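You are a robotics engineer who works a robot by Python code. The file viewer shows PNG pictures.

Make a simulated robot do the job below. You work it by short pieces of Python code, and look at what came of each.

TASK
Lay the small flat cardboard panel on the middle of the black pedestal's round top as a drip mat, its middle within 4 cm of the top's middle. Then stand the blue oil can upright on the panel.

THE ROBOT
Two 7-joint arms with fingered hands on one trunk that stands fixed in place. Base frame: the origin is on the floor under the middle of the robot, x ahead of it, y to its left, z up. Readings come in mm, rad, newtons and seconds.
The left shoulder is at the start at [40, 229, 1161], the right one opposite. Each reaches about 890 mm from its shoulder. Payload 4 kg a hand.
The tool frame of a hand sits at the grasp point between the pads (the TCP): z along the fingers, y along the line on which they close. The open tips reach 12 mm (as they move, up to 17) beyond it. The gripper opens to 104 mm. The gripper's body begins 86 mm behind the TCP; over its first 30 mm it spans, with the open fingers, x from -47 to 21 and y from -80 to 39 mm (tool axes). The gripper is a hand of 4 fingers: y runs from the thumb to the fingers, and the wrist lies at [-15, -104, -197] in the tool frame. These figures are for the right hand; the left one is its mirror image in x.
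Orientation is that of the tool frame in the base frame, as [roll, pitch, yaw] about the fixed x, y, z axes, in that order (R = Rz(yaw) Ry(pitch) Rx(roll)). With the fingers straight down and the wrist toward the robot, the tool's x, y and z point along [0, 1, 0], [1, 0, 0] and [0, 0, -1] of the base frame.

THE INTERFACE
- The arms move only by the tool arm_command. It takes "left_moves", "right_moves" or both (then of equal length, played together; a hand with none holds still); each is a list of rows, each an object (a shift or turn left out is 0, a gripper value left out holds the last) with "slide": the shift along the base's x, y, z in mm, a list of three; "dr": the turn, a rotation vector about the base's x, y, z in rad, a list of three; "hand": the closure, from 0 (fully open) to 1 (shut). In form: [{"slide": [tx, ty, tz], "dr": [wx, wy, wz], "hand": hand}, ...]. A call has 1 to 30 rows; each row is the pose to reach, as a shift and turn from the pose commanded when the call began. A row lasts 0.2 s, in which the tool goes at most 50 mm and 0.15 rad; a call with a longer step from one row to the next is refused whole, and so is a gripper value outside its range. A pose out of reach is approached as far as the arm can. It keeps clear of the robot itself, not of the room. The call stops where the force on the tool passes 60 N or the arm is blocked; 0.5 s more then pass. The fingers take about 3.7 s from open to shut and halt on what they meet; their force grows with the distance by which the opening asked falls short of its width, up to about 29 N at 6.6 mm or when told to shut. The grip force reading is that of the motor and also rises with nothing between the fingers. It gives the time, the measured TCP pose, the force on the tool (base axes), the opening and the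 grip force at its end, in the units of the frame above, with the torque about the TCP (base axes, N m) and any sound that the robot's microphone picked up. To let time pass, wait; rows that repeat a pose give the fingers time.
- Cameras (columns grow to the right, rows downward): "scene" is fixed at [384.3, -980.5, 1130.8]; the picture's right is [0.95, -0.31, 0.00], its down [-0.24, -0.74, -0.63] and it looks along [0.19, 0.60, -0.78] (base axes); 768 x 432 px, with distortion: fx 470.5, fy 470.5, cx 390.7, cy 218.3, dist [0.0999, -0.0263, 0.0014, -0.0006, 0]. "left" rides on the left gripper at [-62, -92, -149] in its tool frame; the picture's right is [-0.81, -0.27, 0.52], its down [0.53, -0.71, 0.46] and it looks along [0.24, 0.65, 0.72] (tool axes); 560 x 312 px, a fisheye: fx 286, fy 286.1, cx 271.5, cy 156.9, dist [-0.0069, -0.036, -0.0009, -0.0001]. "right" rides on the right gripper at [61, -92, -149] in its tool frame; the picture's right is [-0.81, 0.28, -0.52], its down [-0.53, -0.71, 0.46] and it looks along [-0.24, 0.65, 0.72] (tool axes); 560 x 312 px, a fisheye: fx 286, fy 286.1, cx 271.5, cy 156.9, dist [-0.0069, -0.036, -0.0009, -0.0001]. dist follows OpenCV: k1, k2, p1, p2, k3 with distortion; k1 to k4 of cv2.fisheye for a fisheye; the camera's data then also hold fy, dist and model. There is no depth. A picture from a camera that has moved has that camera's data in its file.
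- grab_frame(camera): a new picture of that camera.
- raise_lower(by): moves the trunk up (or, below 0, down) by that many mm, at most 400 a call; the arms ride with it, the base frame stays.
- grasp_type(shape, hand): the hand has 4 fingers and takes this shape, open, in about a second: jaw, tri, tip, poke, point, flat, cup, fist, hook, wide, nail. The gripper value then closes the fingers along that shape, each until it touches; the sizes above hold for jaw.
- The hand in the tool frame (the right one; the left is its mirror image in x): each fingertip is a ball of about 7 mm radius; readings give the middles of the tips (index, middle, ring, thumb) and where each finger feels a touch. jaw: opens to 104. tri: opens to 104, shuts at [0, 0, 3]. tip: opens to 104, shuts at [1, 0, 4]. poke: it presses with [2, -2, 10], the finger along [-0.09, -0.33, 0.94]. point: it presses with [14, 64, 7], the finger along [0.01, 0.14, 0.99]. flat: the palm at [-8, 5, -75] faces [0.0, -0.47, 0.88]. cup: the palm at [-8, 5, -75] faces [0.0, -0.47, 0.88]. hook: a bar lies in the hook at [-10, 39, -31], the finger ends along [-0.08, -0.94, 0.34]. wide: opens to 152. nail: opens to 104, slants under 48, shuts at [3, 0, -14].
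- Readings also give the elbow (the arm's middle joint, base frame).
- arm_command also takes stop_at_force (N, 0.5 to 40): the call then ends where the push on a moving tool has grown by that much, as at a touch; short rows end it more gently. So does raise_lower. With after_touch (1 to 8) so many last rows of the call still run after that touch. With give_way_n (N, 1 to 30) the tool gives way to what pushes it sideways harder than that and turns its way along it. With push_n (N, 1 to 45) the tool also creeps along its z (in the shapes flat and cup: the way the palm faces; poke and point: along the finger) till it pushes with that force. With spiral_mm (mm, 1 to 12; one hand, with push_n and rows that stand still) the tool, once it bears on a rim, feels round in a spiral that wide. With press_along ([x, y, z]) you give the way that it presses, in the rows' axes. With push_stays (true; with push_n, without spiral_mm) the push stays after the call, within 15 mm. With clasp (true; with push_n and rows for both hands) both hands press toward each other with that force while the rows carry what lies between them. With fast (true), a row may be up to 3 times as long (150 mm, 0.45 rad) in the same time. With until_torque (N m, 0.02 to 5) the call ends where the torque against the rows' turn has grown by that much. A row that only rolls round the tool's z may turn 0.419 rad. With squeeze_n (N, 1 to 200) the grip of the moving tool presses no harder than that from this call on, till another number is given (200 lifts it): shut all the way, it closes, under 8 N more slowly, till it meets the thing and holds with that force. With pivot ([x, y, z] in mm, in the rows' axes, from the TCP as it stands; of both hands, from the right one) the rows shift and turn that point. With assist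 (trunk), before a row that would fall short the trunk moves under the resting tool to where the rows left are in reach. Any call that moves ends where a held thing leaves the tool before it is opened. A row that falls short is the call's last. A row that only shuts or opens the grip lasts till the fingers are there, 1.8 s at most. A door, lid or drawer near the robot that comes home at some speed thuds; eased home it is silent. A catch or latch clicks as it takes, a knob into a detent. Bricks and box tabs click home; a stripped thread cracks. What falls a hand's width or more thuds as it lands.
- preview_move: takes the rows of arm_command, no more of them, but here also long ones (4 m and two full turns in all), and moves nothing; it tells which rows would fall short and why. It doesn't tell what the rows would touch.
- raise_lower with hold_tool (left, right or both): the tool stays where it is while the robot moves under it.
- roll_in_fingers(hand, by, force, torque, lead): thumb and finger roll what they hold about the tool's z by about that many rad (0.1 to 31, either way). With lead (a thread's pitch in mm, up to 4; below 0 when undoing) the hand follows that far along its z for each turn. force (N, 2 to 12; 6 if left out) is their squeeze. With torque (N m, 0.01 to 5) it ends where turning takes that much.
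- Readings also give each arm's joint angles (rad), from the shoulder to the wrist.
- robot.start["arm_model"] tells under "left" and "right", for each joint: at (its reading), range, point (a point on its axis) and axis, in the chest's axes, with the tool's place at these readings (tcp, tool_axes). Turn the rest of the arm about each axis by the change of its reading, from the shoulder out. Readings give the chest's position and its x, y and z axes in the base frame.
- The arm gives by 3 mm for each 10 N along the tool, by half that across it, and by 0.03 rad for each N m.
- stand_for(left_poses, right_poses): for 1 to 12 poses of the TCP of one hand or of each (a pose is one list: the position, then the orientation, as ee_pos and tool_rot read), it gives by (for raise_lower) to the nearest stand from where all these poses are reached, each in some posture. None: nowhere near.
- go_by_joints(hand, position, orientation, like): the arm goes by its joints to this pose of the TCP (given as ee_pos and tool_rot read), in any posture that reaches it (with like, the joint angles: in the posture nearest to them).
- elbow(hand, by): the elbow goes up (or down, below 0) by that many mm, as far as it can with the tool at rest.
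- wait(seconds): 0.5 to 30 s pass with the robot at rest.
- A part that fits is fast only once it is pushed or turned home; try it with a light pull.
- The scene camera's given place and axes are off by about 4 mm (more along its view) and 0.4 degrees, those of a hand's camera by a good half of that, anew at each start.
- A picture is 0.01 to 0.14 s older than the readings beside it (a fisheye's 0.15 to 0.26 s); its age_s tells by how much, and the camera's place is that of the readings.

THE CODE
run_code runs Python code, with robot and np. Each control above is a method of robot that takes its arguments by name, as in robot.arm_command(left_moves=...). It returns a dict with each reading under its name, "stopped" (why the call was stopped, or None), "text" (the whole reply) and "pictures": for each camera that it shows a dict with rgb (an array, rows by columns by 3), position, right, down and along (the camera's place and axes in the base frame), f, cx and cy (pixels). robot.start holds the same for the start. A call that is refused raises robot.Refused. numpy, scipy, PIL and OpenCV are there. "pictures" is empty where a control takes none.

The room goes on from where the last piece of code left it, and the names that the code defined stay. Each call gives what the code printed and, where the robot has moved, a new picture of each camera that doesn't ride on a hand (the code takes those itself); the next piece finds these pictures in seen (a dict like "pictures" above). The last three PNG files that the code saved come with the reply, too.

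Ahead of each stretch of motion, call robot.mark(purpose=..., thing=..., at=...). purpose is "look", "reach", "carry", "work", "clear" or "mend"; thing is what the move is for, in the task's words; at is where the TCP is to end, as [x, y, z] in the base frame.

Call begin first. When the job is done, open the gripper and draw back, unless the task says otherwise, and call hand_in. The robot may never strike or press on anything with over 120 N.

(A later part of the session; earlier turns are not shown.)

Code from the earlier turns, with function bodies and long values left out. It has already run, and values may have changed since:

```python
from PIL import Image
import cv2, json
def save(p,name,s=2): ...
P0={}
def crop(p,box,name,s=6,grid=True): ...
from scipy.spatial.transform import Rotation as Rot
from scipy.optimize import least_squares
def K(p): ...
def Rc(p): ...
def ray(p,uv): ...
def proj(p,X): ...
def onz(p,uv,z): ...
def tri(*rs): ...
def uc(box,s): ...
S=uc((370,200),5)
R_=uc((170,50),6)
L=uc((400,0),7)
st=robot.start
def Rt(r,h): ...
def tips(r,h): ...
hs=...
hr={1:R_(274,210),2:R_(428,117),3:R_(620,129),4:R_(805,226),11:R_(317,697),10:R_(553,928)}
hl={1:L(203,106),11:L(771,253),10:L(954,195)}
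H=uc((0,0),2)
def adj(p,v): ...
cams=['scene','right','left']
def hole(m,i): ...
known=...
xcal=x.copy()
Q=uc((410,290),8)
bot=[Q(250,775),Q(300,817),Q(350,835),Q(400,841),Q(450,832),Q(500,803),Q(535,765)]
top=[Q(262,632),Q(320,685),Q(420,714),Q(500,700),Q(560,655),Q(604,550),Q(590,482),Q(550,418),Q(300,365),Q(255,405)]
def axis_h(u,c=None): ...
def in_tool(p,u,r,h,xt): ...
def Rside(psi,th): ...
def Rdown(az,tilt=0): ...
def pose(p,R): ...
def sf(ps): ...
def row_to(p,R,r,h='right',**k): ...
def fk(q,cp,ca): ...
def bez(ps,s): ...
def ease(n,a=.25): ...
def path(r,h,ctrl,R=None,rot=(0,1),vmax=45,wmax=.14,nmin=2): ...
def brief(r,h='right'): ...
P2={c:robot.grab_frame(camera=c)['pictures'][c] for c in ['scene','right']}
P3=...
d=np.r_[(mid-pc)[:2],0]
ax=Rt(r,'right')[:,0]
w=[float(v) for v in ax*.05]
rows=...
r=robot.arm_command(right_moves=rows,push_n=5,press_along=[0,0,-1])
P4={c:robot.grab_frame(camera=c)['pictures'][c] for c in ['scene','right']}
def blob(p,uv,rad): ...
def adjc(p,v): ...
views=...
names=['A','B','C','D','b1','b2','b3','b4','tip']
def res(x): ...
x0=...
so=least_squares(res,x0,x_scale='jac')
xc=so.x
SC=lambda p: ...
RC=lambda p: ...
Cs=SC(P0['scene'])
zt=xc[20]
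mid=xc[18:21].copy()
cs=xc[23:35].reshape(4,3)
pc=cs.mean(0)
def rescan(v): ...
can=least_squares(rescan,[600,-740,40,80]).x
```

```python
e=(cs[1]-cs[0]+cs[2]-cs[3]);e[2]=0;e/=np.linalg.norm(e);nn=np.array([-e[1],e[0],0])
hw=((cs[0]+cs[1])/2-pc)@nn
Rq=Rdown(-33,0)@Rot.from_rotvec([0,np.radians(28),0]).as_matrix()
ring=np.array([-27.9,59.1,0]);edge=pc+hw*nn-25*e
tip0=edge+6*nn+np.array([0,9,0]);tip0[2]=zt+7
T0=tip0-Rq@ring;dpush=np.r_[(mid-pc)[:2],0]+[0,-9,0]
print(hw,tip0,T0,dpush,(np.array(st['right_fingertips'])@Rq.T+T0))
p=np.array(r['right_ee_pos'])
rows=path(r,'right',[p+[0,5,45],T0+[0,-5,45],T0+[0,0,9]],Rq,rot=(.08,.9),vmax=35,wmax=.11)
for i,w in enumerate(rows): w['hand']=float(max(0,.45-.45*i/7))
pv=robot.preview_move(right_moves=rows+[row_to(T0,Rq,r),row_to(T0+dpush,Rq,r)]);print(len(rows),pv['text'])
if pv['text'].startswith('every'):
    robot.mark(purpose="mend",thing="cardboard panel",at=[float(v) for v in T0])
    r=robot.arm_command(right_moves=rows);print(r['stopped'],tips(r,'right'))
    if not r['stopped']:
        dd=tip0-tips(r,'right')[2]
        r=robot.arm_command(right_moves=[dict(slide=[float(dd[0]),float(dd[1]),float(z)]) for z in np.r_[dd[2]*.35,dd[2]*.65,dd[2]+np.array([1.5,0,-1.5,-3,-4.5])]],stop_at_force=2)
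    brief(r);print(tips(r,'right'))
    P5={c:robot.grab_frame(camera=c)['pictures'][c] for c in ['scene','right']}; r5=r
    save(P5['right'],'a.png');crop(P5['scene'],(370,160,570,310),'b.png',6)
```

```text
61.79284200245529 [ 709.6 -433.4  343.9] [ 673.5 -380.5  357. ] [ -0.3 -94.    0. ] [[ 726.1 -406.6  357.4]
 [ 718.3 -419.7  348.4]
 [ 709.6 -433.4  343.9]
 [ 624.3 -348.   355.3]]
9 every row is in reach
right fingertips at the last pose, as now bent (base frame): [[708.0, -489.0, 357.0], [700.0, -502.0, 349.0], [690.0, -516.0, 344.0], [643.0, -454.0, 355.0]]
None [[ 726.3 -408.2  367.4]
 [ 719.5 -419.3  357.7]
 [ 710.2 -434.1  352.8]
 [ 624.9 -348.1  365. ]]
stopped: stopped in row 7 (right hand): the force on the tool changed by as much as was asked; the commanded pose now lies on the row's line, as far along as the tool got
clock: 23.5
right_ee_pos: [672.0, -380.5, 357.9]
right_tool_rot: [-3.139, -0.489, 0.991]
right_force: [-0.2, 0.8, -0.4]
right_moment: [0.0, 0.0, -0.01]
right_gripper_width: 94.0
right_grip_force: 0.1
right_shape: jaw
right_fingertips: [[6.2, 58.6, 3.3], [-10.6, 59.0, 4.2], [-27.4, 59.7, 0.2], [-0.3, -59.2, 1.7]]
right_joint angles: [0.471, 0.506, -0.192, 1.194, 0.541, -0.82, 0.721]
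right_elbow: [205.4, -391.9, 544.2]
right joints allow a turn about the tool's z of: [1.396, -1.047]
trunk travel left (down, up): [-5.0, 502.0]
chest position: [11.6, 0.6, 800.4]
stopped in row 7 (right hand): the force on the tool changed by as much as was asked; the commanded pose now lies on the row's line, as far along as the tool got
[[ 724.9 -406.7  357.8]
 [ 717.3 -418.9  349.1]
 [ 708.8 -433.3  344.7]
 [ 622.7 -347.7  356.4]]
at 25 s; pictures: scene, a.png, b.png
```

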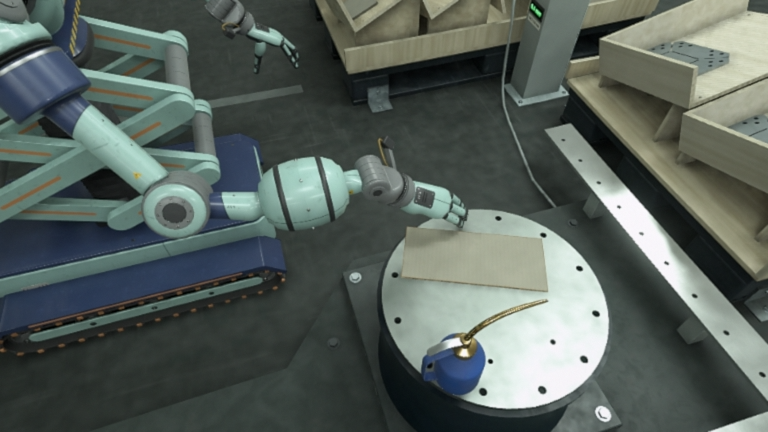

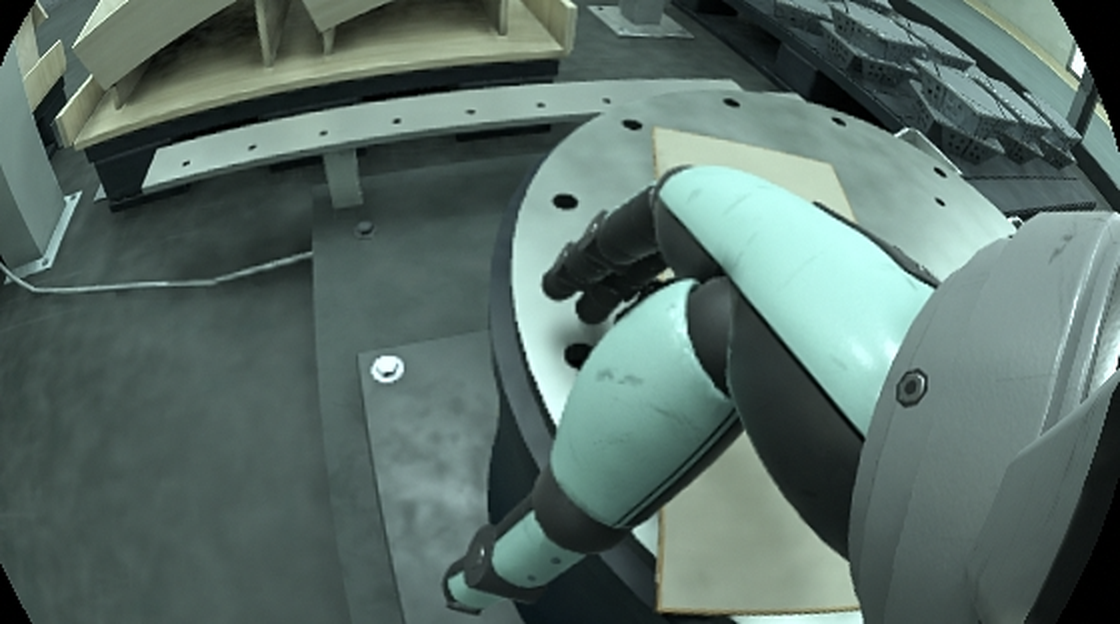

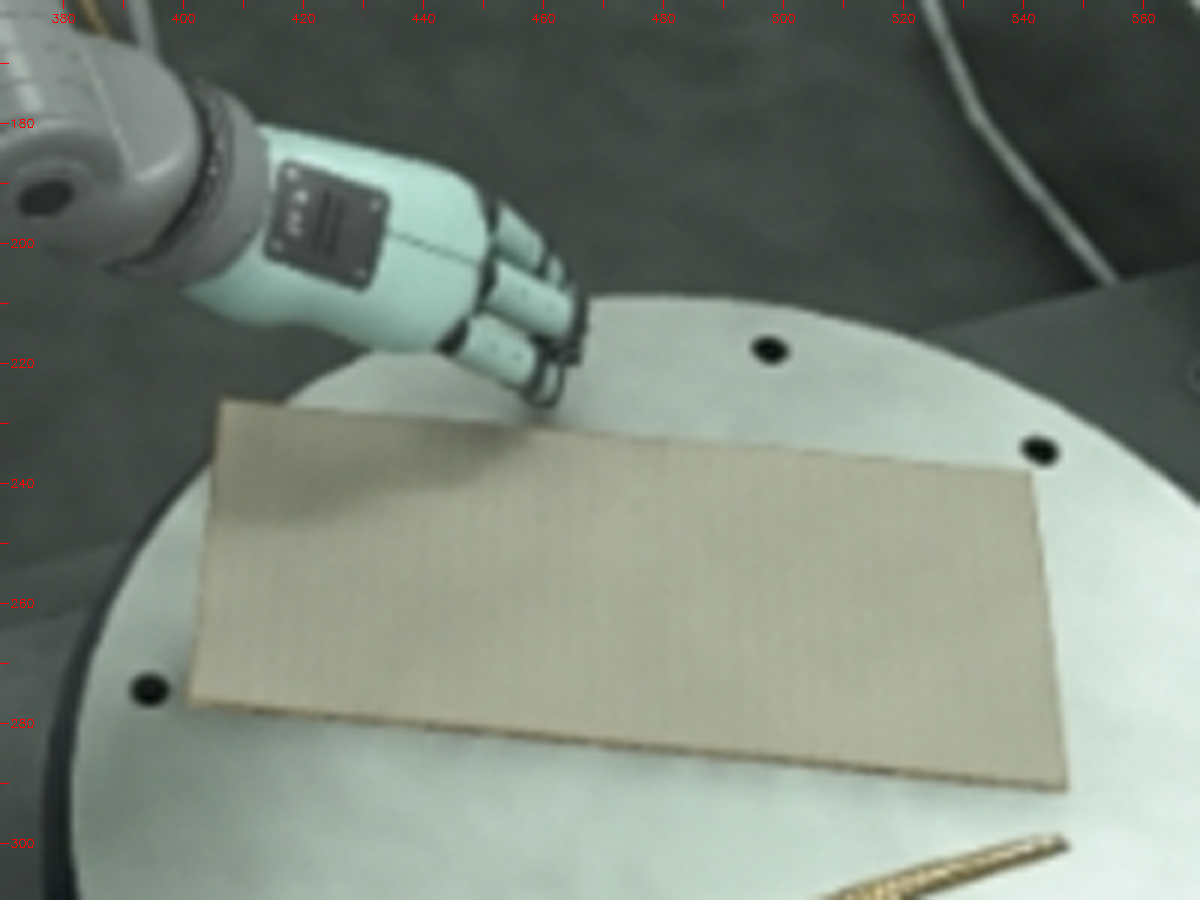

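```python
def panel_pose(p):
    a=cv2.GaussianBlur(p['rgb'],(3,3),0).astype(int);m=((a[...,0]-a[...,2]>8)&(a[...,0]>90)&(abs(a[...,0]-a[...,1])<14)).astype('uint8')
    m[:205]=0;m[:,:380]=0;m[:,600:]=0
    m=cv2.morphologyEx(m,cv2.MORPH_OPEN,np.ones((7,7),'uint8'))
    c=max(cv2.findContours(m,cv2.RETR_EXTERNAL,cv2.CHAIN_APPROX_NONE)[0],key=cv2.contourArea)[:,0]
    C=SC(p);return cv2.minAreaRect(np.array([onz(C,u,zt+3.5)[:2] for u in c],'float32'))
print(panel_pose(P5['scene']))
robot.mark(purpose="carry",thing="cardboard panel",at=[float(v) for v in T0+dpush])
r=robot.arm_command(right_moves=[dict(slide=[0,float(-52*s),-.7]) for s in ease(9,.3)],push_n=2,press_along=[0,0,-1]);brief(r);print(tips(r,'right'))
P6={c:robot.grab_frame(camera=c)['pictures'][c] for c in ['scene','right']}; r6=r
print(panel_pose(P6['scene']));crop(P6['scene'],(370,180,620,420),'b.png',4)
```

```text
((703.8397216796875, -516.12939453125), (128.3939208984375, 280.6940612792969), 65.97696685791016)
stopped: None
clock: 27.6
right_ee_pos: [673.5, -432.8, 357.9]
right_tool_rot: [3.139, -0.488, 0.997]
right_force: [0.2, 0.8, 3.3]
right_moment: [-0.13, -0.08, 0.02]
right_gripper_width: 93.9
right_grip_force: 0.0
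right_shape: jaw
right_fingertips: [[6.2, 58.6, 3.3], [-10.6, 59.0, 4.2], [-27.9, 59.1, -0.4], [-0.3, -59.2, 1.7]]
right_touch: [-, -, [-31.9, 63.2, 6.6], -]
right_joint angles: [0.51, 0.564, -0.176, 1.07, 0.688, -0.768, 0.565]
right_elbow: [212.0, -406.4, 558.9]
right joints allow a turn about the tool's z of: [1.222, -0.698]
trunk travel left (down, up): [-5.0, 502.0]
chest position: [11.4, 0.8, 800.4]
[[ 726.5 -458.8  358. ]
 [ 719.  -471.1  349.4]
 [ 709.6 -485.8  345.3]
 [ 624.1 -400.2  356.1]]
((699.3922119140625, -563.0146484375), (139.65965270996094, 280.77679443359375), 65.59906768798828)
at 29 s; pictures: scene, b.png
```

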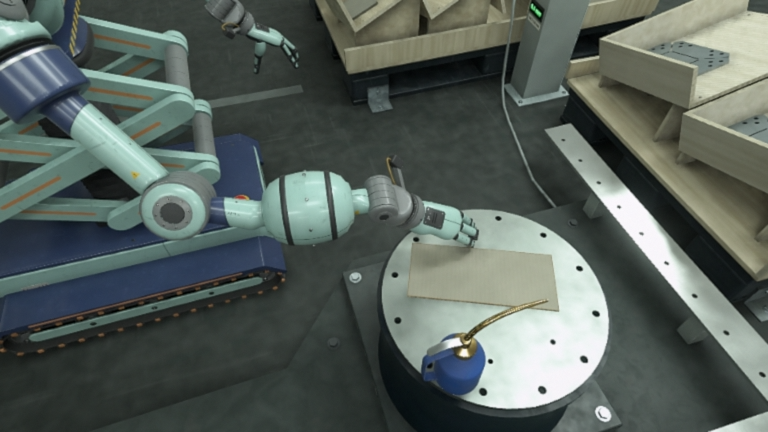

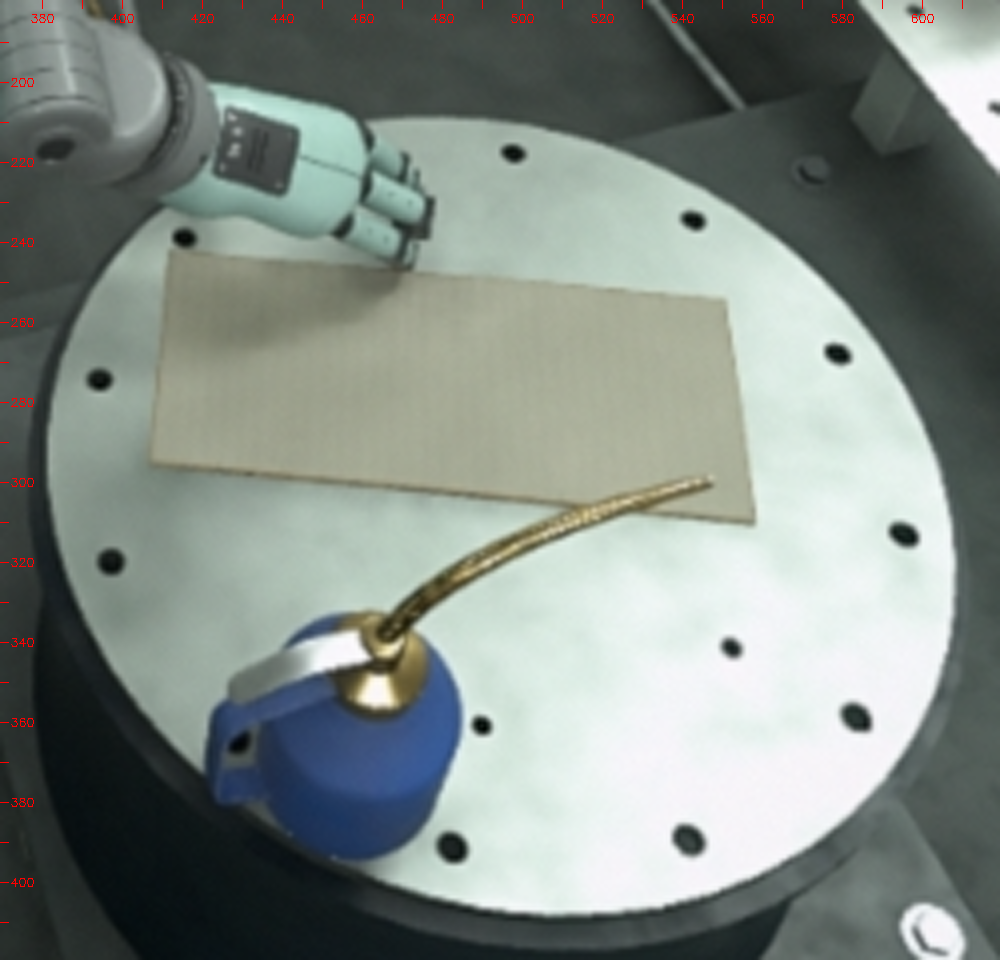

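```python
U=uc((370,180),4)
c6=np.array([onz(Cs,u,zt+3.5) for u in [U(170,250),U(724,298),U(755,520),U(150,461)]]);d=mid-c6.mean(0);print(c6.mean(0),d)
r=robot.arm_command(right_moves=[dict(slide=[float(d[0]*s),float(d[1]*s),0]) for s in ease(8,.3)],push_n=2,press_along=[0,0,-1]);brief(r);print(tips(r,'right'))
P7={c:robot.grab_frame(camera=c)['pictures'][c] for c in ['scene','right']}; r7=r
crop(P7['scene'],(370,180,620,420),'b.png',4);save(P7['right'],'a.png')
```

```text
[ 702.6 -556.8  340.4] [  1.8 -42.6  -3.5]
stopped: None
clock: 33.1
right_ee_pos: [675.0, -476.1, 356.8]
right_tool_rot: [-3.141, -0.488, 0.992]
right_force: [-1.1, 0.5, 1.7]
right_moment: [-0.07, -0.03, 0.04]
right_gripper_width: 93.9
right_grip_force: 0.0
right_shape: jaw
right_fingertips: [[6.2, 58.6, 3.3], [-10.6, 59.0, 4.2], [-28.5, 60.1, -0.4], [-0.3, -59.2, 1.7]]
right_touch: [-, -, [-33.1, 63.6, 5.3], -]
right_joint angles: [0.576, 0.595, -0.162, 0.916, 0.82, -0.738, 0.398]
right_elbow: [220.6, -417.1, 574.0]
right joints allow a turn about the tool's z of: [1.047, -0.349]
trunk travel left (down, up): [-5.0, 502.0]
chest position: [11.5, 0.7, 800.4]
[[ 727.9 -502.3  356.8]
 [ 720.4 -514.5  348.1]
 [ 711.4 -530.2  343.8]
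 [ 625.7 -443.3  355.2]]
at 35 s; pictures: scene, b.png, a.png
```

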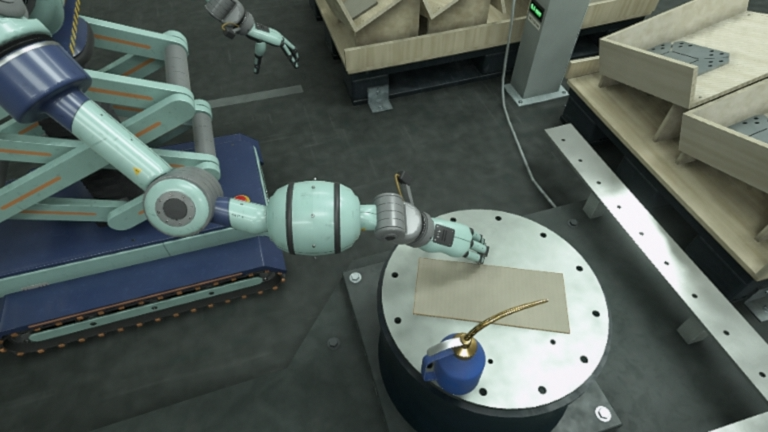

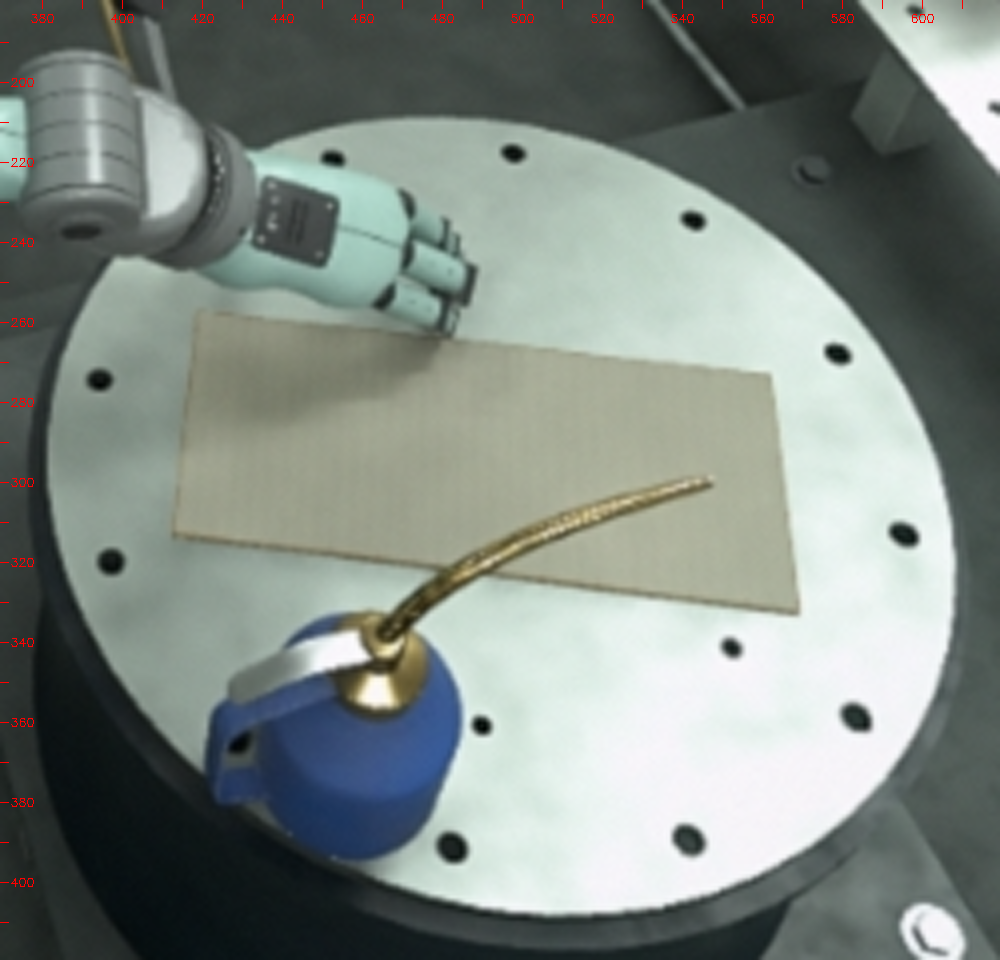

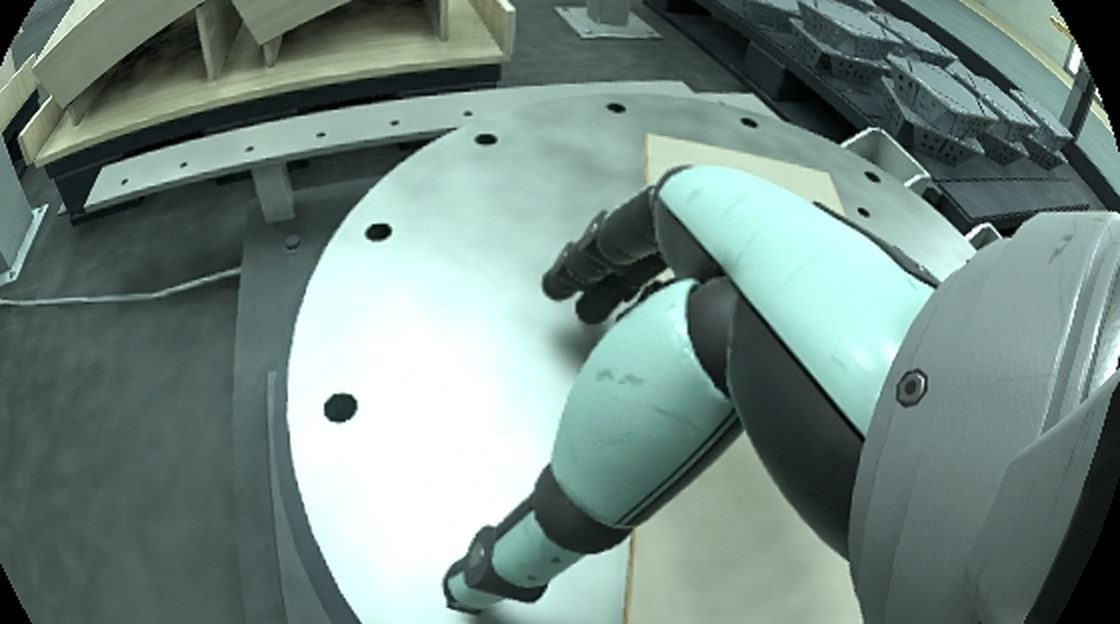

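```python
c7=np.array([onz(Cs,u,zt+3.5) for u in [U(196,310),U(770,373),U(799,610),U(173,534)]]);print(c7.mean(0),mid-c7.mean(0))
Rg=Rside(-1,22);cc=np.r_[can[:2],zt]
G=cc+[-3,0,55]-Rg@np.array([0,0,3.5]);pre=G-100*Rg[:,2]
p=np.array(r['right_ee_pos'])
rows=path(r,'right',[p+[-5,12,70],[430,-520,445],[425,-718,450],pre],Rg,rot=(.08,.8),vmax=42,wmax=.12)
# clearance of the fingers to a simple model of the can
cm=[cc+[38*np.cos(a),38*np.sin(a),h] for a in np.linspace(0,6.28,40) for h in range(0,95,10)]+[cc+[-64,y,h] for y in (-7,7) for h in range(20,130,5)]+[cc+[u,0,130+u*.45] for u in range(0,125,5)]
cm=np.array(cm);hp=np.array(r['right_fingertips']+[[6,50,-33],[-32,55,-39],[-40,32,-80],[0,-53,-19]])
for w in rows:
    X=p+w['slide']+hp@(Rot.from_rotvec(w['dr']).as_matrix()@Rt(r,'right')).T
    print((p+w['slide']).round(),round(np.linalg.norm(X[:,None]-cm,axis=2).min()-8),round(X[:,2].min()-7-zt))
D=G+np.r_[(c7.mean(0)-cc)[:2],3.5]
print(G,D,robot.preview_move(right_moves=rows+[row_to(G,Rg,r),row_to(G+[0,0,35],Rg,r),row_to(D+[0,0,35],Rg,r),row_to(D-[0,0,5],Rg,r)])['text'])
```

```text
[ 700.4 -598.9  340.4] [ 4.1 -0.6 -3.5]
[ 673. -475.  364.] 138 7
[ 659. -476.  383.] 131 26
[ 631. -484.  401.] 115 44
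[ 604. -495.  411.] 106 55
[ 578. -508.  419.] 92 62
[ 554. -524.  426.] 83 68
[ 532. -541.  431.] 75 71
[ 512. -560.  434.] 68 74
[ 494. -581.  438.] 62 75
[ 478. -605.  440.] 48 76
[ 465. -631.  441.] 39 75
[ 457. -662.  441.] 46 72
[ 460. -700.  438.] 54 68
[ 475. -716.  433.] 54 63
[ 483. -718.  431.] 51 60
[ 575.4 -719.4  393.2] [ 694.1 -598.8  396.7] every row is in reach
right fingertips at the last pose, as now bent (base frame): [[698.0, -656.0, 396.0], [693.0, -657.0, 380.0], [683.0, -657.0, 366.0], [696.0, -539.0, 391.0]]
at 37 s; pictures: scene
```

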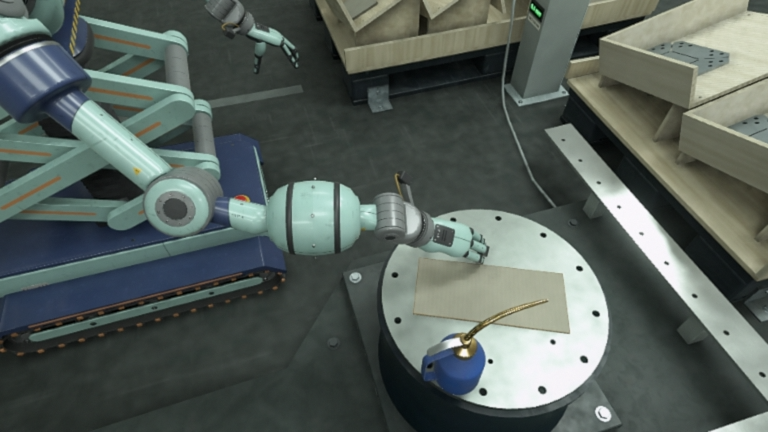

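```python
robot.mark(purpose="reach",thing="blue oil can",at=[float(v) for v in G])
r=robot.arm_command(right_moves=rows);brief(r);print(tips(r,'right'))
P8={c:robot.grab_frame(camera=c)['pictures'][c] for c in ['scene','right']}; r8=r
def overlay(p,C,c,name,box=None,s=2,R=np.eye(3)):
    box=box or (0,0,p['rgb'].shape[1],p['rgb'].shape[0])
    im=cv2.resize(p['rgb'][box[1]:box[3],box[0]:box[2]],None,fx=s,fy=s,interpolation=cv2.INTER_CUBIC).copy()
    X=[[rr*np.cos(a),rr*np.sin(a),h] for rr,h in [(37.7,1),(37.7,70),(18,106.5)] for a in np.linspace(0,6.28,36)]+[[120.4,-.5,182.3],[-62,0,95],[-62,0,27],[-59,0,119],[0,0,126]]
    for u in proj(C,np.array(X)@R.T+c): cv2.circle(im,(int((u[0]-box[0]+.5)*s),int((u[1]-box[1]+.5)*s)),2,(255,0,0),-1)
    Image.fromarray(im).save(name)
overlay(P8['right'],RC(P8['right']),cc,'a.png');overlay(P8['scene'],Cs,cc,'b.png',(250,250,570,432),4)
```

```text
stopped: None
clock: 40.9
right_ee_pos: [483.5, -716.8, 429.9]
right_tool_rot: [3.129, -1.187, -0.003]
right_force: [0.1, 0.9, 0.1]
right_moment: [-0.01, -0.01, -0.01]
right_gripper_width: 94.0
right_grip_force: 0.0
right_shape: jaw
right_fingertips: [[6.2, 58.6, 3.3], [-10.6, 59.0, 4.2], [-27.1, 60.5, -0.4], [-0.3, -59.2, 1.7]]
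right_joint angles: [-0.005, 0.428, 0.719, 1.375, 0.428, -0.379, 1.227]
right_elbow: [62.1, -388.6, 493.3]
right joints allow a turn about the tool's z of: [2.269, -1.396]
trunk travel left (down, up): [-5.0, 502.0]
chest position: [11.5, 0.7, 800.4]
[[ 488.  -775.5  434.7]
 [ 482.6 -775.8  418.8]
 [ 472.1 -777.3  405.2]
 [ 485.8 -657.6  428.7]]
at 42 s; pictures: scene, a.png, b.png
```

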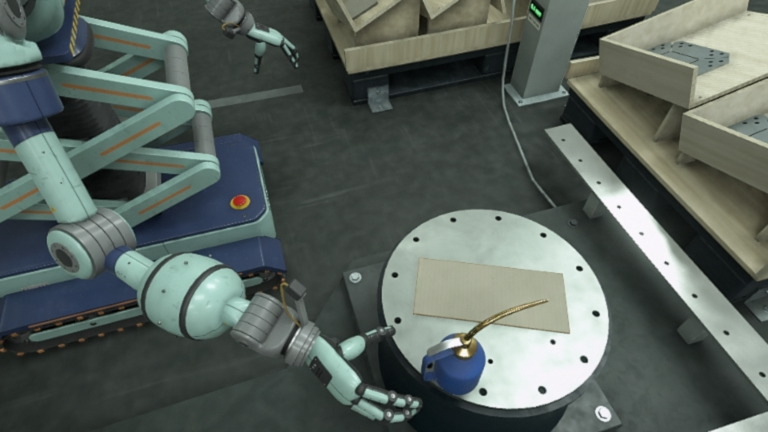

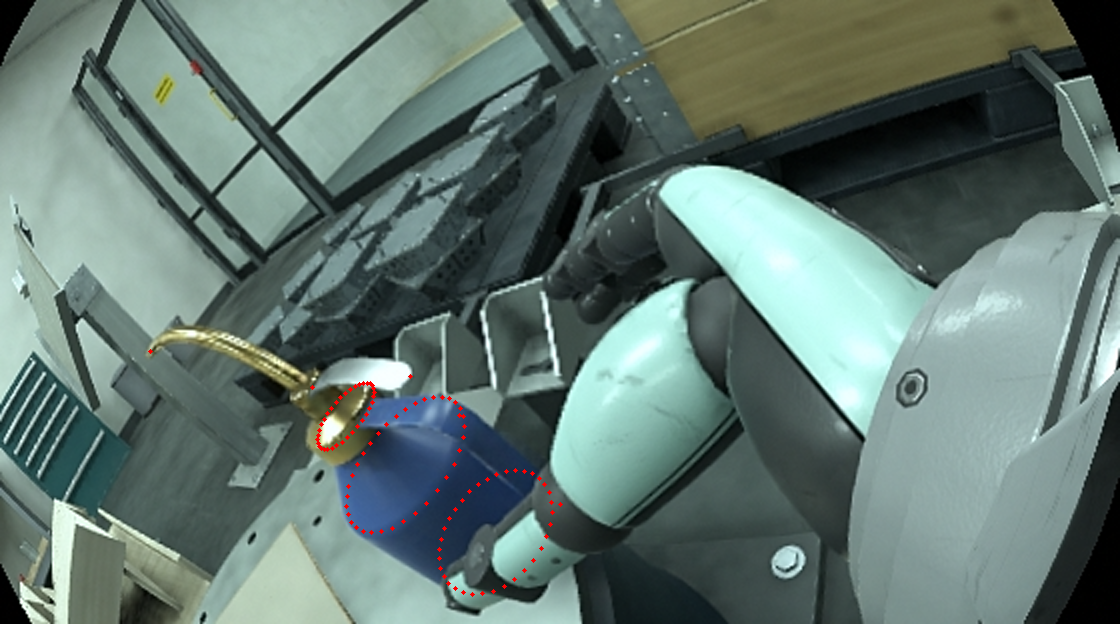

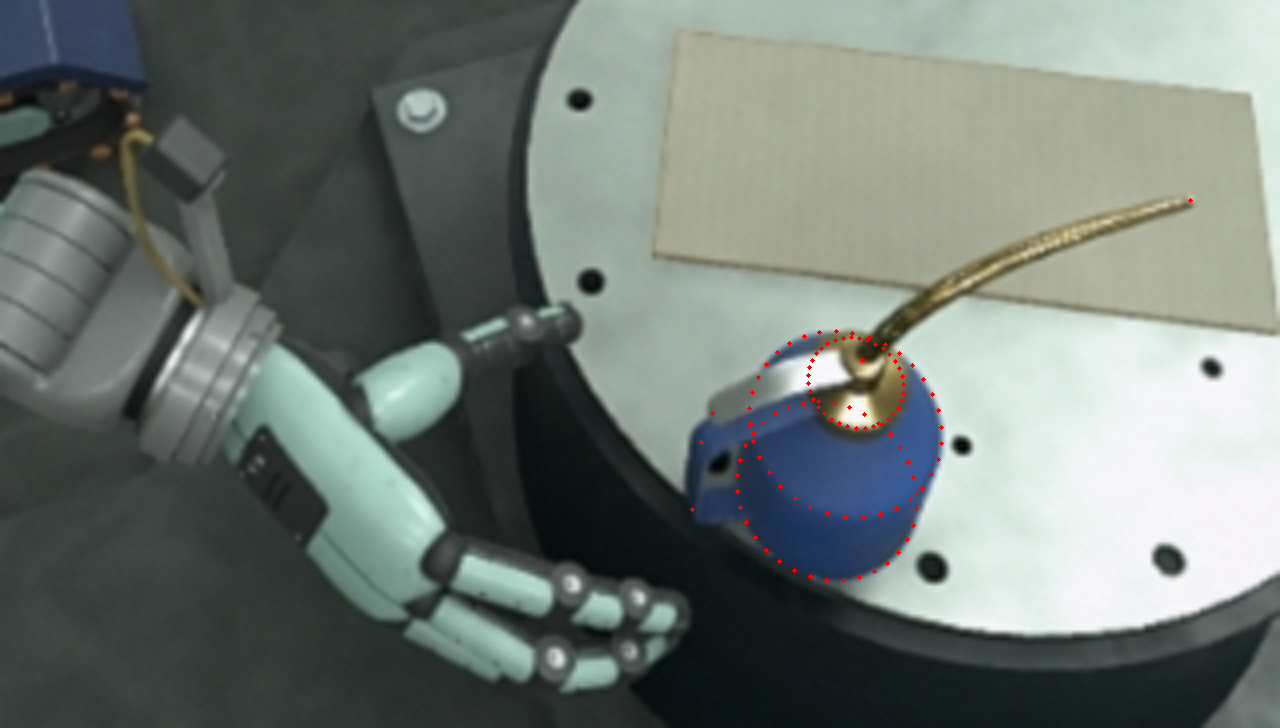

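```python
rows=path(r,'right',[G],Rg,vmax=20)
for w in rows: w['hand']=0.0
r=robot.arm_command(right_moves=rows);brief(r);print(tips(r,'right'))
P9={c:robot.grab_frame(camera=c)['pictures'][c] for c in ['scene','right']}; r9=r
overlay(P9['right'],RC(P9['right']),cc,'a.png');overlay(P9['scene'],Cs,cc,'b.png',(330,270,570,432),5)
```

```text
stopped: None
clock: 46.3
right_ee_pos: [575.8, -721.0, 394.0]
right_tool_rot: [-3.141, -1.19, -0.021]
right_force: [0.4, -0.8, 0.3]
right_moment: [0.06, 0.0, -0.01]
right_gripper_width: 94.0
right_grip_force: 0.2
right_shape: jaw
right_fingertips: [[6.2, 58.6, 3.3], [-10.6, 59.0, 4.2], [-27.1, 60.5, -0.4], [-0.3, -59.2, 1.7]]
right_joint angles: [0.311, 0.471, 0.585, 0.934, 0.37, -0.187, 1.162]
right_elbow: [154.4, -401.3, 519.5]
right joints allow a turn about the tool's z of: [1.571, -0.524]
trunk travel left (down, up): [-5.0, 502.0]
chest position: [11.6, 0.6, 800.4]
[[ 580.  -779.7  398.5]
 [ 574.6 -780.   382.6]
 [ 564.1 -781.3  369. ]
 [ 578.5 -661.8  393.1]]
at 48 s; pictures: scene, a.png, b.png
```

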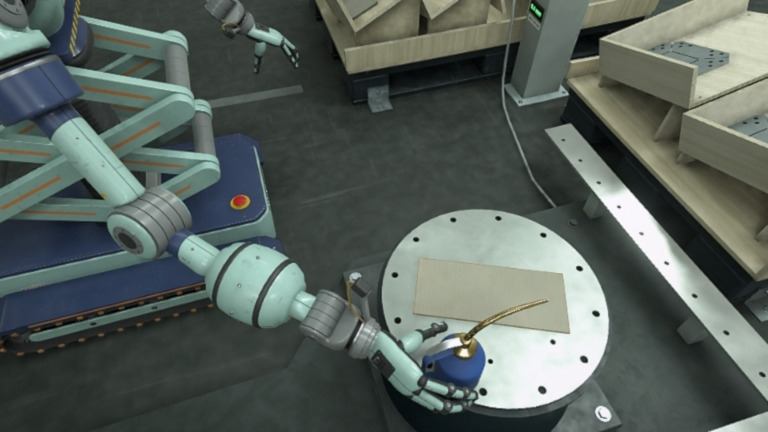

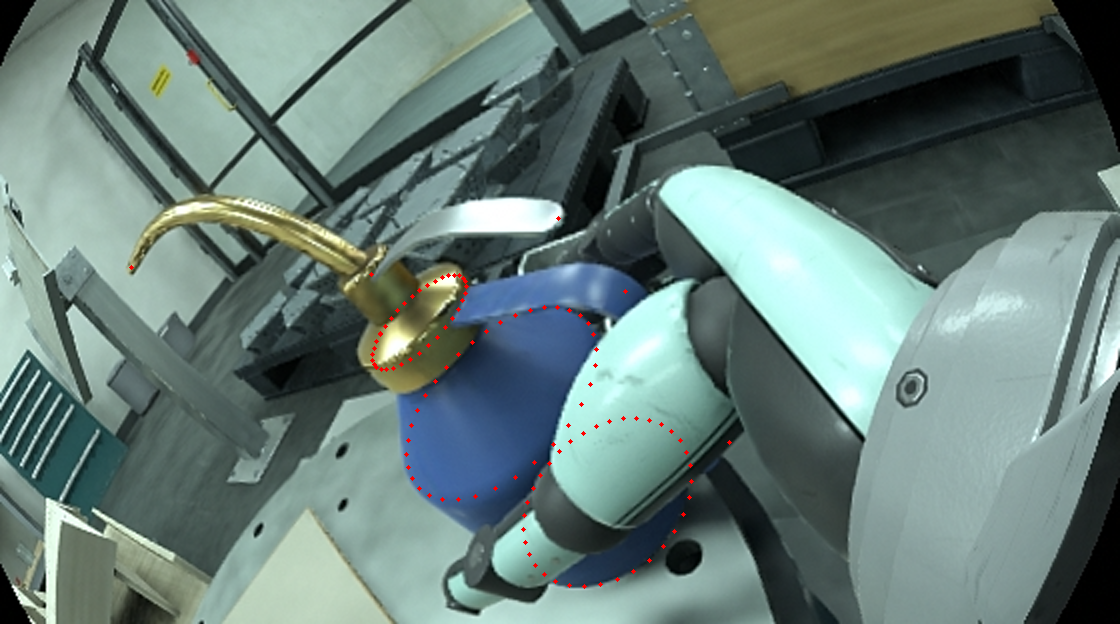

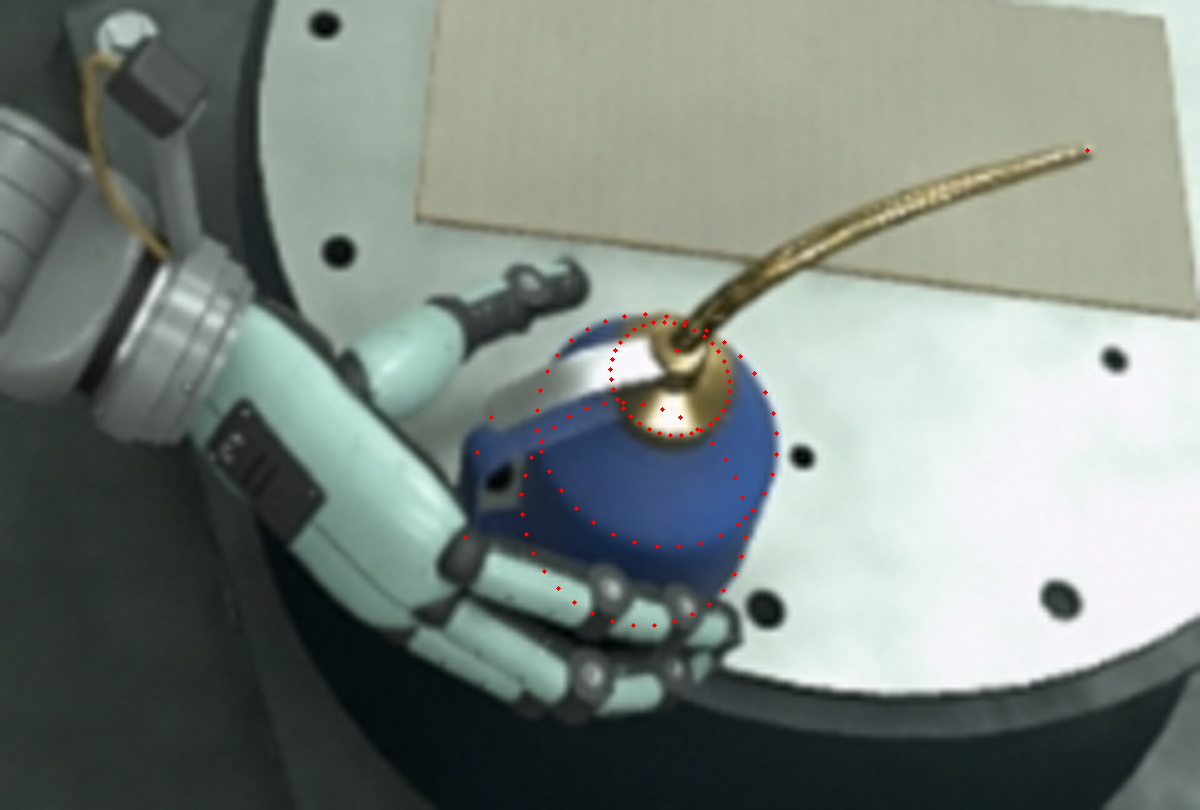

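```python
s_=[2.5,1,-1]
r=robot.arm_command(right_moves=[dict(slide=s_,hand=.15),dict(slide=s_,hand=1.0)],squeeze_n=15);brief(r);print(tips(r,'right'))
P10={c:robot.grab_frame(camera=c)['pictures'][c] for c in ['scene','right']}; r10=r
overlay(P10['right'],RC(P10['right']),cc,'a.png');overlay(P10['scene'],Cs,cc,'b.png',(330,270,570,432),5)
```

```text
stopped: None
clock: 51.5
right_ee_pos: [577.6, -718.7, 392.8]
right_tool_rot: [-3.141, -1.19, -0.021]
right_force: [0.5, 0.3, -0.3]
right_moment: [-0.04, -0.05, 0.0]
right_gripper_width: 70.5
right_grip_force: 14.8
right_shape: jaw
right_fingertips: [[6.2, 43.9, 4.7], [-10.3, 44.0, 4.3], [-27.6, 42.0, -0.5], [-0.4, -40.5, 3.0]]
right_touch: [[6.0, 40.0, 5.5], [-11.2, 38.9, 5.2], [-27.2, 36.5, 2.4], [-0.6, -37.2, 4.1]]
right_joint angles: [0.316, 0.464, 0.588, 0.932, 0.363, -0.185, 1.159]
right_elbow: [154.8, -397.4, 525.6]
right joints allow a turn about the tool's z of: [1.571, -0.524]
trunk travel left (down, up): [-5.0, 502.0]
chest position: [11.5, 0.7, 800.4]
[[ 583.4 -762.7  396.8]
 [ 576.9 -762.7  381.6]
 [ 566.  -760.5  367.4]
 [ 581.1 -678.3  391.3]]
at 52 s; pictures: scene, a.png, b.png
```

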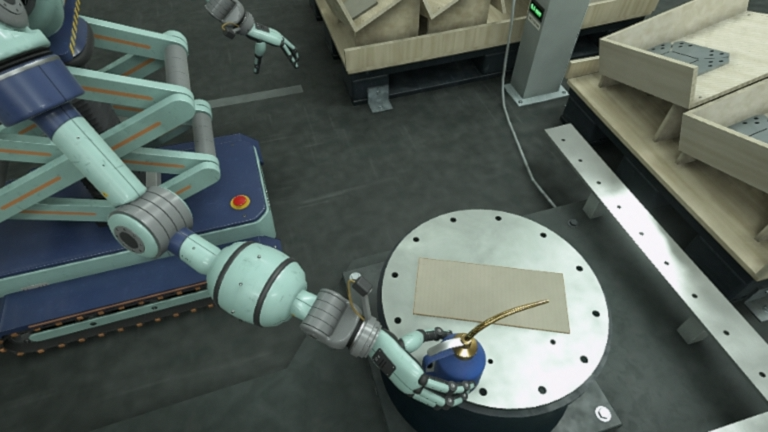

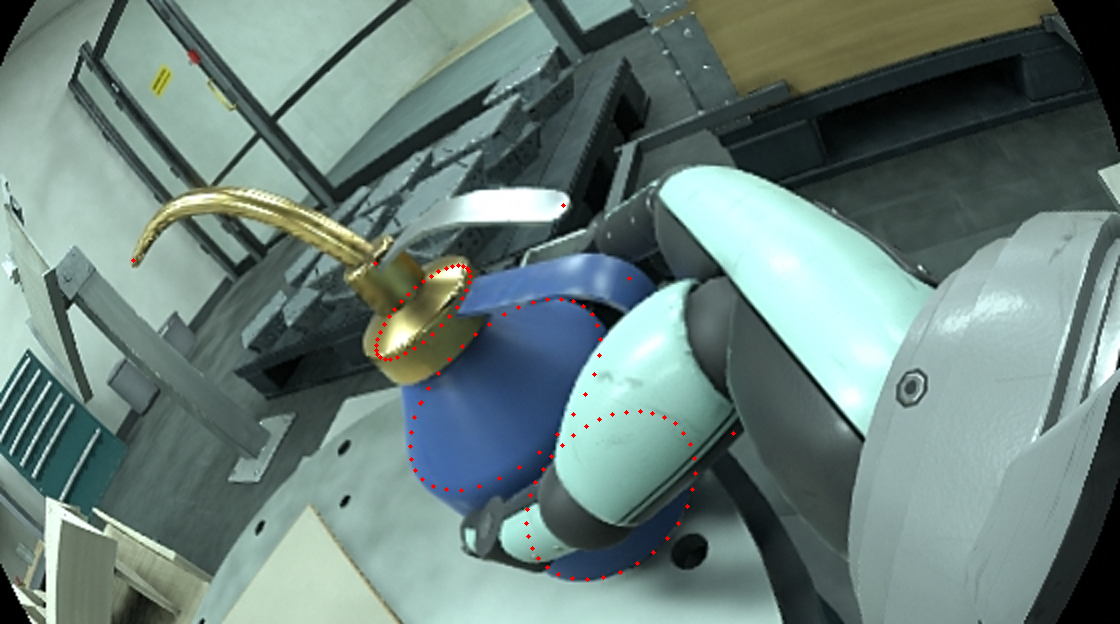

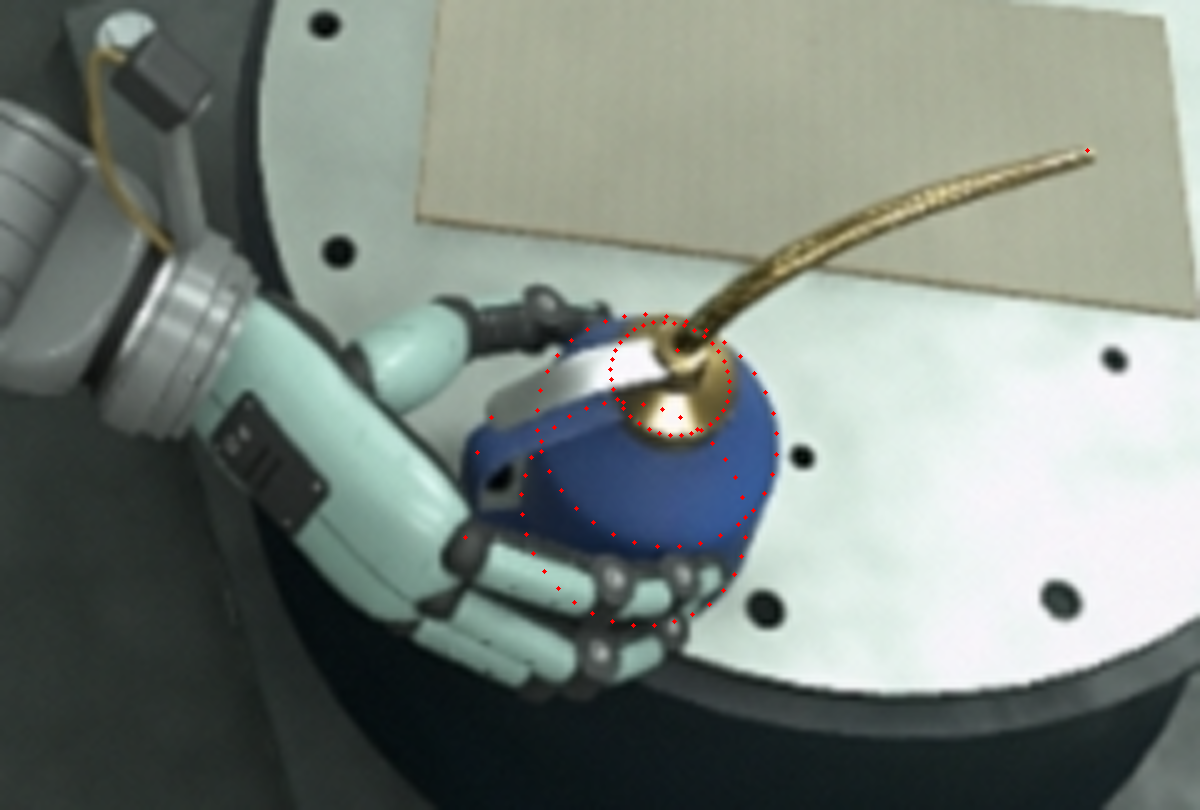

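```python
g0=np.array(r['right_ee_pos']);R0=Rt(r,'right');off=cc+[.7,0,0]-g0
dest=c7.mean(0);D=dest-off;print(D)
robot.mark(purpose="carry",thing="blue oil can",at=[float(v) for v in D])
r=robot.arm_command(right_moves=path(r,'right',[g0+[0,0,25],g0+[10,10,32]],vmax=12));brief(r)
P11={c:robot.grab_frame(camera=c)['pictures'][c] for c in ['scene','right']}; r11=r
cn=np.array(r['right_ee_pos'])+off
overlay(P11['right'],RC(P11['right']),cn,'a.png');overlay(P11['scene'],Cs,cn,'b.png',(330,250,590,432),5)
```

```text
[ 695.6 -598.1  396.3]
stopped: None
clock: 53.0
right_ee_pos: [587.5, -708.2, 423.8]
right_tool_rot: [-3.133, -1.188, -0.028]
right_force: [-0.5, -0.6, -3.4]
right_moment: [0.01, 0.02, 0.02]
right_gripper_width: 70.2
right_grip_force: 14.5
right_shape: jaw
right_fingertips: [[6.2, 43.9, 4.7], [-10.3, 44.0, 4.3], [-28.6, 41.7, -0.1], [-1.4, -40.8, 2.1]]
right_touch: [[6.2, 39.1, 4.3], [-11.1, 38.7, 5.0], [-27.1, 37.5, 2.0], [-0.8, -37.7, 3.7]]
right_joint angles: [0.344, 0.403, 0.667, 1.065, 0.264, -0.311, 1.154]
right_elbow: [165.5, -380.6, 517.3]
right joints allow a turn about the tool's z of: [1.745, -0.873]
trunk travel left (down, up): [-5.0, 502.0]
chest position: [11.8, 0.4, 800.4]
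at 53 s; pictures: scene, a.png, b.png
```

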